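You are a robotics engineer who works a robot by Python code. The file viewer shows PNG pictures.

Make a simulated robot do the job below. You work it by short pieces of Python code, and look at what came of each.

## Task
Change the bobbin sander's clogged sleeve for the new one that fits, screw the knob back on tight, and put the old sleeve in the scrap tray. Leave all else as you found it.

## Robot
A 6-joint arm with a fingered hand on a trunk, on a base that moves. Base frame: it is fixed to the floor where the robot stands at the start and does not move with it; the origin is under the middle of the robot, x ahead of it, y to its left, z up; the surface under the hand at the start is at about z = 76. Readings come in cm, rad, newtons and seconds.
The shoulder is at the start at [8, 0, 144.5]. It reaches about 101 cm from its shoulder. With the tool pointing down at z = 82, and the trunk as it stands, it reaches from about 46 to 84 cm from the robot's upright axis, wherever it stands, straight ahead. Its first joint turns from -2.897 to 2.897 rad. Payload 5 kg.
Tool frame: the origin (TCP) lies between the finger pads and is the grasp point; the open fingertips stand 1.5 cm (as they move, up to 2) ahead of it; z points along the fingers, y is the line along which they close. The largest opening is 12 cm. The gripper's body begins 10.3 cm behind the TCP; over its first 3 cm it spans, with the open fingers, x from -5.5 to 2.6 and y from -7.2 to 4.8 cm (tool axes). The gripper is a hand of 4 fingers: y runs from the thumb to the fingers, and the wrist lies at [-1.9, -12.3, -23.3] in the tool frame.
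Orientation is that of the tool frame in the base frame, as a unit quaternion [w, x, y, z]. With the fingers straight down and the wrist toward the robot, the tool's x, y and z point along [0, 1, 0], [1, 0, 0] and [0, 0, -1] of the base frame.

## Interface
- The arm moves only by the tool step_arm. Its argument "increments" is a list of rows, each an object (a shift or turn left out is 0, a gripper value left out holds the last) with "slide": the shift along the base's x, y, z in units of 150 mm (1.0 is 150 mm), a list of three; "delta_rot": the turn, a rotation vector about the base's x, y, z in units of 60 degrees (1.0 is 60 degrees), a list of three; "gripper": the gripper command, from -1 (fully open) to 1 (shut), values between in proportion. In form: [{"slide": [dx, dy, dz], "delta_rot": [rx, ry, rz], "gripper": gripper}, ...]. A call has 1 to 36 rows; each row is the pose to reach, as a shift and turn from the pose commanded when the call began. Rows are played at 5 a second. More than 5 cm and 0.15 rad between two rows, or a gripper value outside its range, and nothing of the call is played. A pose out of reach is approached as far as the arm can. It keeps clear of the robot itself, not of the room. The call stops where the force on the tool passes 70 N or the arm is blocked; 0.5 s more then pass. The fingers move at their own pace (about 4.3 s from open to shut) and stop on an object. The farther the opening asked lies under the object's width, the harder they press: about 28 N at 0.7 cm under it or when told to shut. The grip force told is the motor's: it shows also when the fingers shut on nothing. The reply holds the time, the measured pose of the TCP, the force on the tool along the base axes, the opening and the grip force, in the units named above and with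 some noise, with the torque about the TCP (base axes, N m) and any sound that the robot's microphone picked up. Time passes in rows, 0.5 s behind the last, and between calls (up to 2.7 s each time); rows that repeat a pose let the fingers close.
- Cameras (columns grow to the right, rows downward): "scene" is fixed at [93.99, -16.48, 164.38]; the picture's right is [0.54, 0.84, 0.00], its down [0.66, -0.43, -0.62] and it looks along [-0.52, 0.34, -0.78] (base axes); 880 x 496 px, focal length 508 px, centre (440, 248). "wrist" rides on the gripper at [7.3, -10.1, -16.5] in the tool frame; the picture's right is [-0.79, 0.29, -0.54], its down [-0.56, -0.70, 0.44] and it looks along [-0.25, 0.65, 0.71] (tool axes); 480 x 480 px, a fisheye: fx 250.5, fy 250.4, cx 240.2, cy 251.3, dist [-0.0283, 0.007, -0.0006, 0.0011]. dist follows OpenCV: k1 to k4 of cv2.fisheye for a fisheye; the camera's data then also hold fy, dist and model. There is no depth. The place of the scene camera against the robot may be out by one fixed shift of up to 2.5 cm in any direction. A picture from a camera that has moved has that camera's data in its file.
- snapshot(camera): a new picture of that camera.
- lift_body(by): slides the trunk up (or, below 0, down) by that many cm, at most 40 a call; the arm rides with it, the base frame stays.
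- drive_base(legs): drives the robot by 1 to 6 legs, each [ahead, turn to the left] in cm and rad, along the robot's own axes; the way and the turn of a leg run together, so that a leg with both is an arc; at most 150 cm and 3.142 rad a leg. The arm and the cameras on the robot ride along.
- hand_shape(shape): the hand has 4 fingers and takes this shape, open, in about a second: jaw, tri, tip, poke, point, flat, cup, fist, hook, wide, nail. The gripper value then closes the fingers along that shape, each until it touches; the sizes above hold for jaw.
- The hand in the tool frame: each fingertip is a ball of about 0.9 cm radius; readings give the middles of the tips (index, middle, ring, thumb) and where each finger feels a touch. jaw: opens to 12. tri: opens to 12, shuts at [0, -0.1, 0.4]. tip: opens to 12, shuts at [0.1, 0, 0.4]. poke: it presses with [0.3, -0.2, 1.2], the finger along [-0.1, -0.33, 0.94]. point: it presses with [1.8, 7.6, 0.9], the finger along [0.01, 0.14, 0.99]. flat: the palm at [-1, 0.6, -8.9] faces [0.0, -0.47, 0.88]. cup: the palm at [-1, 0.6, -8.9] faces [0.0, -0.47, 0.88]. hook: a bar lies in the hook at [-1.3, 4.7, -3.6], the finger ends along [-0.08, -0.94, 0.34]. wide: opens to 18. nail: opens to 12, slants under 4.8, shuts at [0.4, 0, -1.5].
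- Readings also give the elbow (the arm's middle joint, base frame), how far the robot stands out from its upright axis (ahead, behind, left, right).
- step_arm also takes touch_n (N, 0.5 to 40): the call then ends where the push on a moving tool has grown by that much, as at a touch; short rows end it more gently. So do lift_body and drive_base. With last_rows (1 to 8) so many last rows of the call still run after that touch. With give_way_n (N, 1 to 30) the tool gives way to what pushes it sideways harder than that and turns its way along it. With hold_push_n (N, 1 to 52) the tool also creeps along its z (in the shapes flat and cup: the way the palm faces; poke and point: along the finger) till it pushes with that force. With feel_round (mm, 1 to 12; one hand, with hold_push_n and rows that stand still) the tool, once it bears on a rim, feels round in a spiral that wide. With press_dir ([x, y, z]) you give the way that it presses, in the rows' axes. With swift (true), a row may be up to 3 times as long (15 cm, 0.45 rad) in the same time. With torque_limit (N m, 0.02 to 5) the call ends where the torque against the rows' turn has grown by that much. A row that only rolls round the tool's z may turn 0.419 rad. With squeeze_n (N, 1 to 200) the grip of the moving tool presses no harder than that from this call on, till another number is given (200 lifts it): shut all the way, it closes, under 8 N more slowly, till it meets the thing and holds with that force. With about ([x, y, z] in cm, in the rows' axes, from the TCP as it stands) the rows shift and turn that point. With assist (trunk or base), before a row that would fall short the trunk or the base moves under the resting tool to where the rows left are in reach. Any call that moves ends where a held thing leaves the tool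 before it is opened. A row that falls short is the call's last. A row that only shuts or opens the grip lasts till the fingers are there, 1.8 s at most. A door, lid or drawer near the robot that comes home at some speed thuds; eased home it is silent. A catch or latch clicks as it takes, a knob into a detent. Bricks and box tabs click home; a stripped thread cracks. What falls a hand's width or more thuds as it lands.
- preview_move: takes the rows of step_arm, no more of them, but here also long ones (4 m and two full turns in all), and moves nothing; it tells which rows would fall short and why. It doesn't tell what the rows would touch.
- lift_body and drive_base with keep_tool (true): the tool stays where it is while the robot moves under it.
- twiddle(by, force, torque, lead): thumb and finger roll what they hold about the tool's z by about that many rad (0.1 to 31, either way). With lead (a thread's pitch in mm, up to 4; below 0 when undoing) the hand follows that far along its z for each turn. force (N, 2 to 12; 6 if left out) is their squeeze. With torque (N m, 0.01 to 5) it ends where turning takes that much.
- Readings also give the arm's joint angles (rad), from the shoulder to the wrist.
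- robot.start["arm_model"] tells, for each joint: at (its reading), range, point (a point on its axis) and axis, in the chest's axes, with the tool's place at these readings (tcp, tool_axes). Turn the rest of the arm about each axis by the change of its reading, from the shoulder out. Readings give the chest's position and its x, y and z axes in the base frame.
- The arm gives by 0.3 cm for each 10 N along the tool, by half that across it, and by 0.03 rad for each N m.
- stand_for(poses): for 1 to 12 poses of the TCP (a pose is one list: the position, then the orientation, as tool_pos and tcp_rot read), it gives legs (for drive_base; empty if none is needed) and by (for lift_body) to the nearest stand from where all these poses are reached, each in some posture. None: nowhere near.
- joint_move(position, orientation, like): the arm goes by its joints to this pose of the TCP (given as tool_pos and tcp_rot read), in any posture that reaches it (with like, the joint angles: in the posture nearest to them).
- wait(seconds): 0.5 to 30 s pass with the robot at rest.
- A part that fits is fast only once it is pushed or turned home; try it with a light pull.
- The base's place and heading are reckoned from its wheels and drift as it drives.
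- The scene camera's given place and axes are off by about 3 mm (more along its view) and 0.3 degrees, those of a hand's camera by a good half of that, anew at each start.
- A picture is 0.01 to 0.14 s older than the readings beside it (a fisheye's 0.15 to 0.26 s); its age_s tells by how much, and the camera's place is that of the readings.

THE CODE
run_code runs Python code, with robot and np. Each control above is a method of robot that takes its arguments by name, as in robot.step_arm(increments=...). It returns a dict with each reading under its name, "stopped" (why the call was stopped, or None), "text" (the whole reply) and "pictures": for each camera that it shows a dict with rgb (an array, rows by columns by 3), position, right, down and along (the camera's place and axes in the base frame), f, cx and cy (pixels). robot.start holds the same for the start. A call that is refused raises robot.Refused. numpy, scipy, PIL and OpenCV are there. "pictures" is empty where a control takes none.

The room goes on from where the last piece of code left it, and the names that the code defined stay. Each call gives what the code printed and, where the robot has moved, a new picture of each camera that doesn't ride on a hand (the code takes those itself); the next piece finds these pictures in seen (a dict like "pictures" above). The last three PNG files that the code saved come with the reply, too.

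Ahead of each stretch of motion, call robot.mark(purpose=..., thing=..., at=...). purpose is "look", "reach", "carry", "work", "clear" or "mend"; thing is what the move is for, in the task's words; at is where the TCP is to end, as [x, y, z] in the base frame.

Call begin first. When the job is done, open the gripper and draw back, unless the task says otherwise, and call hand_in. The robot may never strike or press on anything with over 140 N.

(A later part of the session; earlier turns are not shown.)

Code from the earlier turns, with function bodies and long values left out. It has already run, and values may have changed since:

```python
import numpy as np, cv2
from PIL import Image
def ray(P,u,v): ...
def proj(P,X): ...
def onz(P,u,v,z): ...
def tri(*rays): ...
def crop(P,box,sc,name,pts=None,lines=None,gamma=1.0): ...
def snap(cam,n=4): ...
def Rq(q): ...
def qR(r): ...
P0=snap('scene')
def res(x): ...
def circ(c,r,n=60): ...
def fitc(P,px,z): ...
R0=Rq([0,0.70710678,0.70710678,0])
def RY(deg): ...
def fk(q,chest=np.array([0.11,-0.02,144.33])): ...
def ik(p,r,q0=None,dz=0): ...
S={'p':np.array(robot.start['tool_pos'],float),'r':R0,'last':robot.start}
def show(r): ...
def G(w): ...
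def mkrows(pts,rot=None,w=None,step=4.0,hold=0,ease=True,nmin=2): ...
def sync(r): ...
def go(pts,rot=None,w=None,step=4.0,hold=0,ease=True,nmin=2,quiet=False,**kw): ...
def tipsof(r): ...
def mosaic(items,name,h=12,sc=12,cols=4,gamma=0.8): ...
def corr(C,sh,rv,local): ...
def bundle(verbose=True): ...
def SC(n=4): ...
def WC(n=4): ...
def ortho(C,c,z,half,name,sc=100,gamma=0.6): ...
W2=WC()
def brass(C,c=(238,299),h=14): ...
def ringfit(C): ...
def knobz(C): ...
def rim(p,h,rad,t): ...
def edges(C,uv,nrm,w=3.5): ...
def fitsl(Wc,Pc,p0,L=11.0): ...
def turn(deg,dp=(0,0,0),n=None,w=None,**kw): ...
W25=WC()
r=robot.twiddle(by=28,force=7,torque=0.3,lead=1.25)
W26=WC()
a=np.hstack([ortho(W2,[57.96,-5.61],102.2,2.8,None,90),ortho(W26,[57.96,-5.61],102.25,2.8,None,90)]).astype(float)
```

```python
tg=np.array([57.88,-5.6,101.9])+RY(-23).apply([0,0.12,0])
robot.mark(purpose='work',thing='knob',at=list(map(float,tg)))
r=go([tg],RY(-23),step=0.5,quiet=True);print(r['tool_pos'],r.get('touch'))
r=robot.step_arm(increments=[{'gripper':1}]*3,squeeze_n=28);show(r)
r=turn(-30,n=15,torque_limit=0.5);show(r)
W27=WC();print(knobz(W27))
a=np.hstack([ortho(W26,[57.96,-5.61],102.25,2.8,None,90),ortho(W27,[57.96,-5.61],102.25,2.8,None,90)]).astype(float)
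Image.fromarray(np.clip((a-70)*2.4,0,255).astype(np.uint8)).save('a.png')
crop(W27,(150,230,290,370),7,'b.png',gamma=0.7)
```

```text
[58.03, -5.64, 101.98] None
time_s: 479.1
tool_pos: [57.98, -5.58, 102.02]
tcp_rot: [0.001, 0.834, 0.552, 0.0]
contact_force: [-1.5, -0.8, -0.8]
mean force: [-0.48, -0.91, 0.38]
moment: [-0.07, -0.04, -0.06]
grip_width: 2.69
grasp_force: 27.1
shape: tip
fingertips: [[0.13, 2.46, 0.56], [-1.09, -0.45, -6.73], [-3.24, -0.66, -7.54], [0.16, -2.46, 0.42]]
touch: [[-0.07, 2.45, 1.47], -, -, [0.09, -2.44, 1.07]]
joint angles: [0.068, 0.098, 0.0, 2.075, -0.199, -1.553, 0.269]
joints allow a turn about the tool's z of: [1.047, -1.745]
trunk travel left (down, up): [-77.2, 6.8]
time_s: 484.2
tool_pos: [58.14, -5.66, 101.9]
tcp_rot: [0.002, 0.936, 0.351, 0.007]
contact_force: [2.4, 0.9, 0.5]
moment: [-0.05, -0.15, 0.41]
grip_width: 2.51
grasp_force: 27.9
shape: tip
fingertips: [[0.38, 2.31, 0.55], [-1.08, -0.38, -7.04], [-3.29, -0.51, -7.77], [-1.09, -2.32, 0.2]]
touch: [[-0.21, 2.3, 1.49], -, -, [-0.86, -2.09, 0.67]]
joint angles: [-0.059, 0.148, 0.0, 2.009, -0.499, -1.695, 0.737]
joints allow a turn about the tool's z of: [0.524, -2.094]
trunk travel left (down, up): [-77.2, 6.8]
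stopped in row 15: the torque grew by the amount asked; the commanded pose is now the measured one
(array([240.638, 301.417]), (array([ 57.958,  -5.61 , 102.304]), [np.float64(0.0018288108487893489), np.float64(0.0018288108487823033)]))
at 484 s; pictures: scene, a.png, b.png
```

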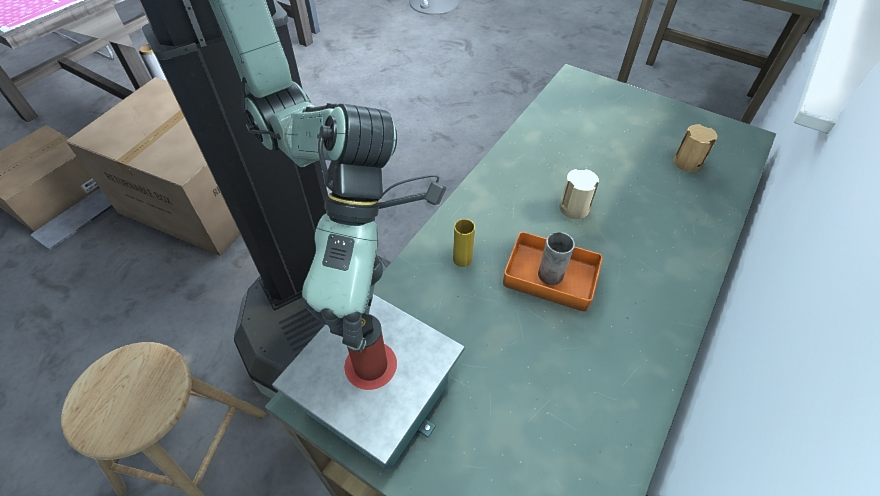

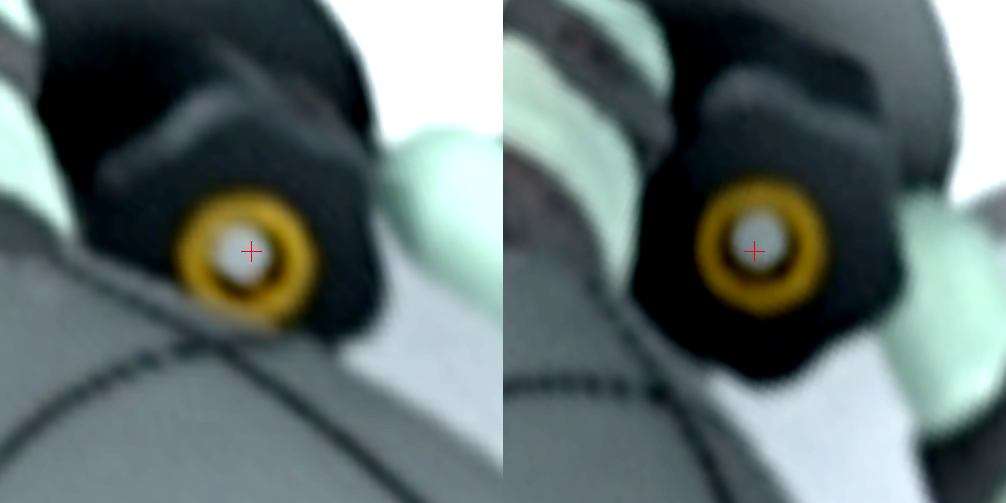

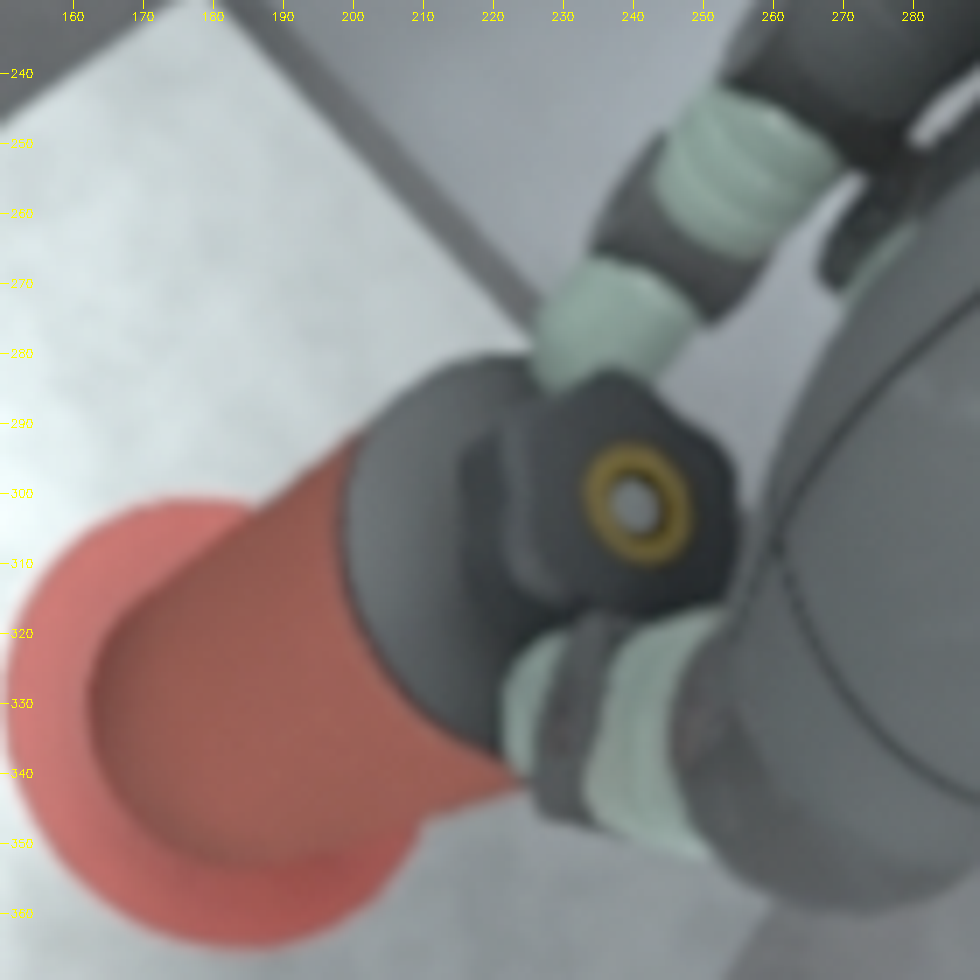

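```python
r=turn(-12,n=8,torque_limit=0.22);show(r)
W28=WC();print(knobz(W28))
a=np.hstack([ortho(W27,[57.96,-5.61],102.25,2.8,None,90),ortho(W28,[57.96,-5.61],102.25,2.8,None,90)]).astype(float)
Image.fromarray(np.clip((a-70)*2.4,0,255).astype(np.uint8)).save('a.png')
```

```text
time_s: 486.1
tool_pos: [58.27, -5.47, 101.93]
tcp_rot: [0.002, 0.951, 0.31, 0.015]
contact_force: [-0.2, 0.7, 1.4]
moment: [-0.01, -0.17, 0.4]
grip_width: 2.51
grasp_force: 27.8
shape: tip
fingertips: [[0.38, 2.31, 0.55], [-1.08, -0.38, -7.04], [-3.29, -0.51, -7.77], [-1.23, -2.37, 0.16]]
touch: [[-0.21, 2.4, 1.48], -, -, [-0.95, -2.2, 0.73]]
joint angles: [-0.077, 0.161, 0.0, 1.986, -0.541, -1.717, 0.826]
joints allow a turn about the tool's z of: [0.524, -2.269]
trunk travel left (down, up): [-77.2, 6.8]
stopped in row 5: the torque grew by the amount asked; the commanded pose is now the measured one
(array([241.922, 302.344]), (array([ 57.934,  -5.61 , 102.445]), [np.float64(0.026310914664887317), np.float64(0.02631091466490586)]))
at 486 s; pictures: scene, a.png
```

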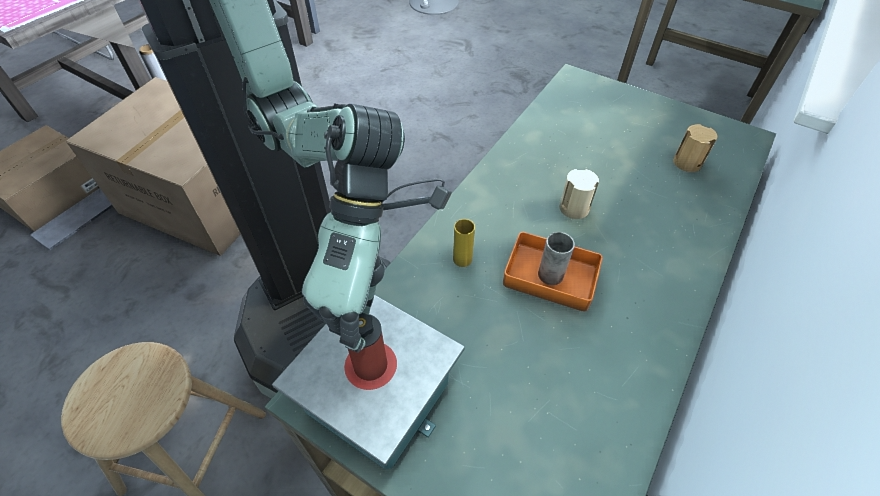

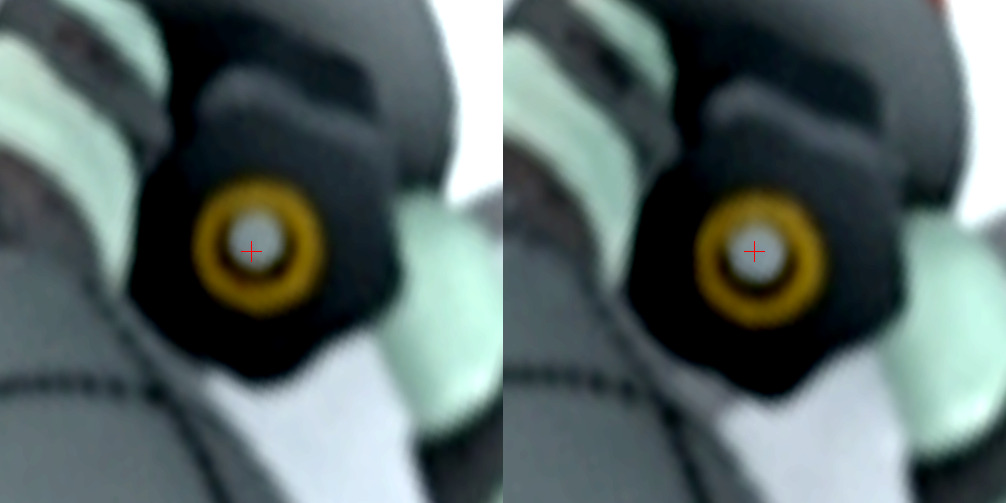

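```python
robot.mark(purpose='clear',thing='knob',at=[55,14,114])
r=robot.step_arm(increments=[{'gripper':G(6)}]);sync(r);print(r['grip_width'],r.get('touch'))
path=[[S['p'][0],S['p'][1],107],[57.5,0,111.5],[55,14,114]]
pv=robot.preview_move(increments=mkrows(path,RY(0)))['text'];print(pv)
assert pv.startswith('every row') and r['grip_width']>5
r=go(path,RY(0),w=12,step=3)
PF=SC()
A=[np.array(Image.fromarray((255*(C['rgb']/255)**.7).astype(np.uint8)).crop((335,300,405,395)).resize((560,760),Image.BICUBIC)) for C in (P0,PF)]
Image.fromarray(np.hstack(A)).save('a.png')
crop(PF,(420,110,740,480),3,'b.png')
```

```text
6.05 None
every row is in reach
fingertips at the last pose, as now bent (base frame): [[58.9, 13.9, 113.5], [54.5, 12.8, 119.6], [54.2, 10.6, 120.5], [50.9, 14.0, 113.7]]
time_s: 490.0
tool_pos: [55.01, 13.84, 113.92]
tcp_rot: [0.002, 0.707, 0.707, -0.001]
contact_force: [-0.7, -0.5, -0.4]
moment: [0.01, 0.0, -0.01]
grip_width: 11.26
grasp_force: 0.1
shape: tip
fingertips: [[0.06, 6.74, 0.42], [-1.14, -0.57, -5.62], [-3.22, -0.8, -6.49], [0.02, -6.98, 0.18]]
joint angles: [-0.335, 0.274, 0.0, 2.283, -0.216, -1.929, 0.192]
joints allow a turn about the tool's z of: [0.349, -1.047]
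trunk travel left (down, up): [-77.2, 6.8]
at 492 s; pictures: scene, a.png, b.png
```

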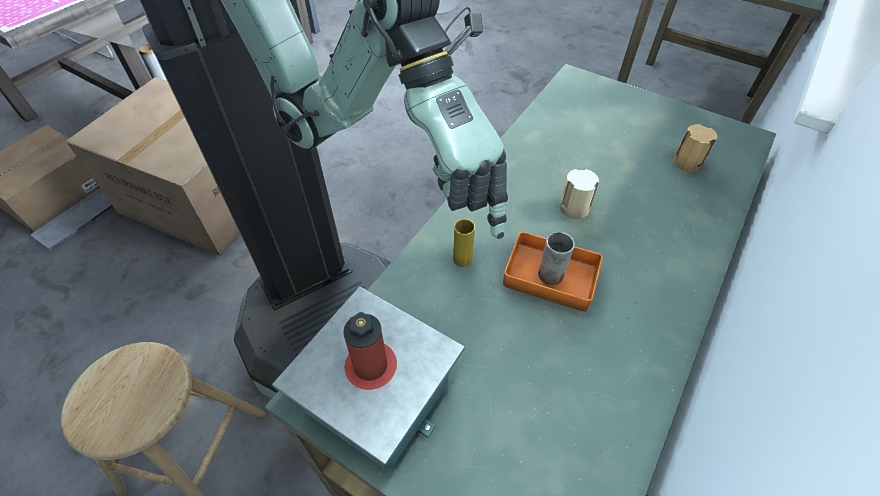

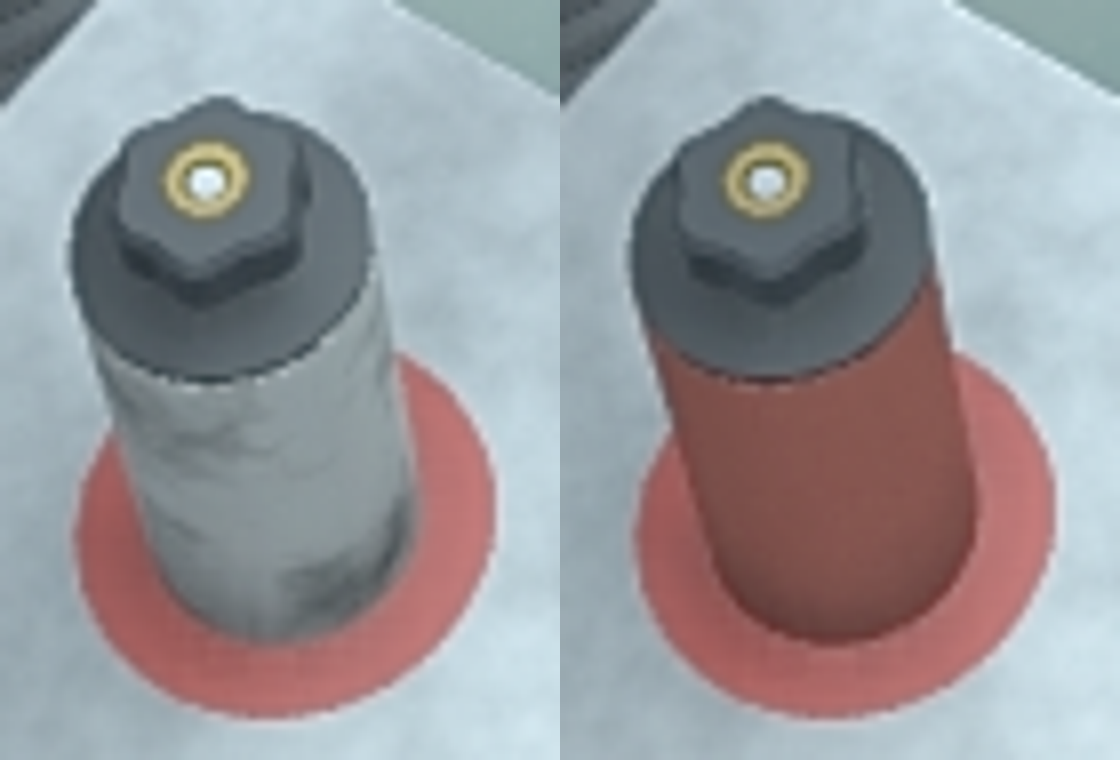

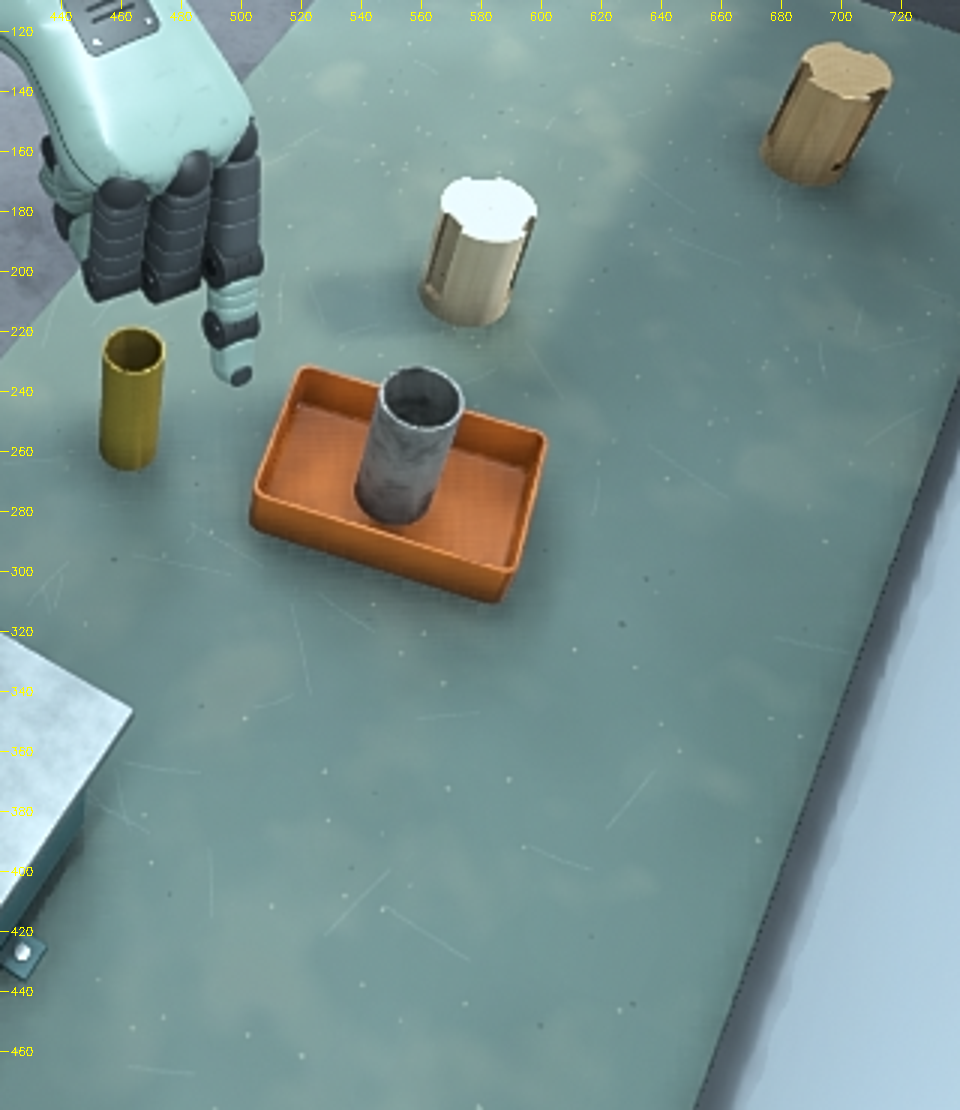

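Request:
hand_in()

```text
Handed in.
```

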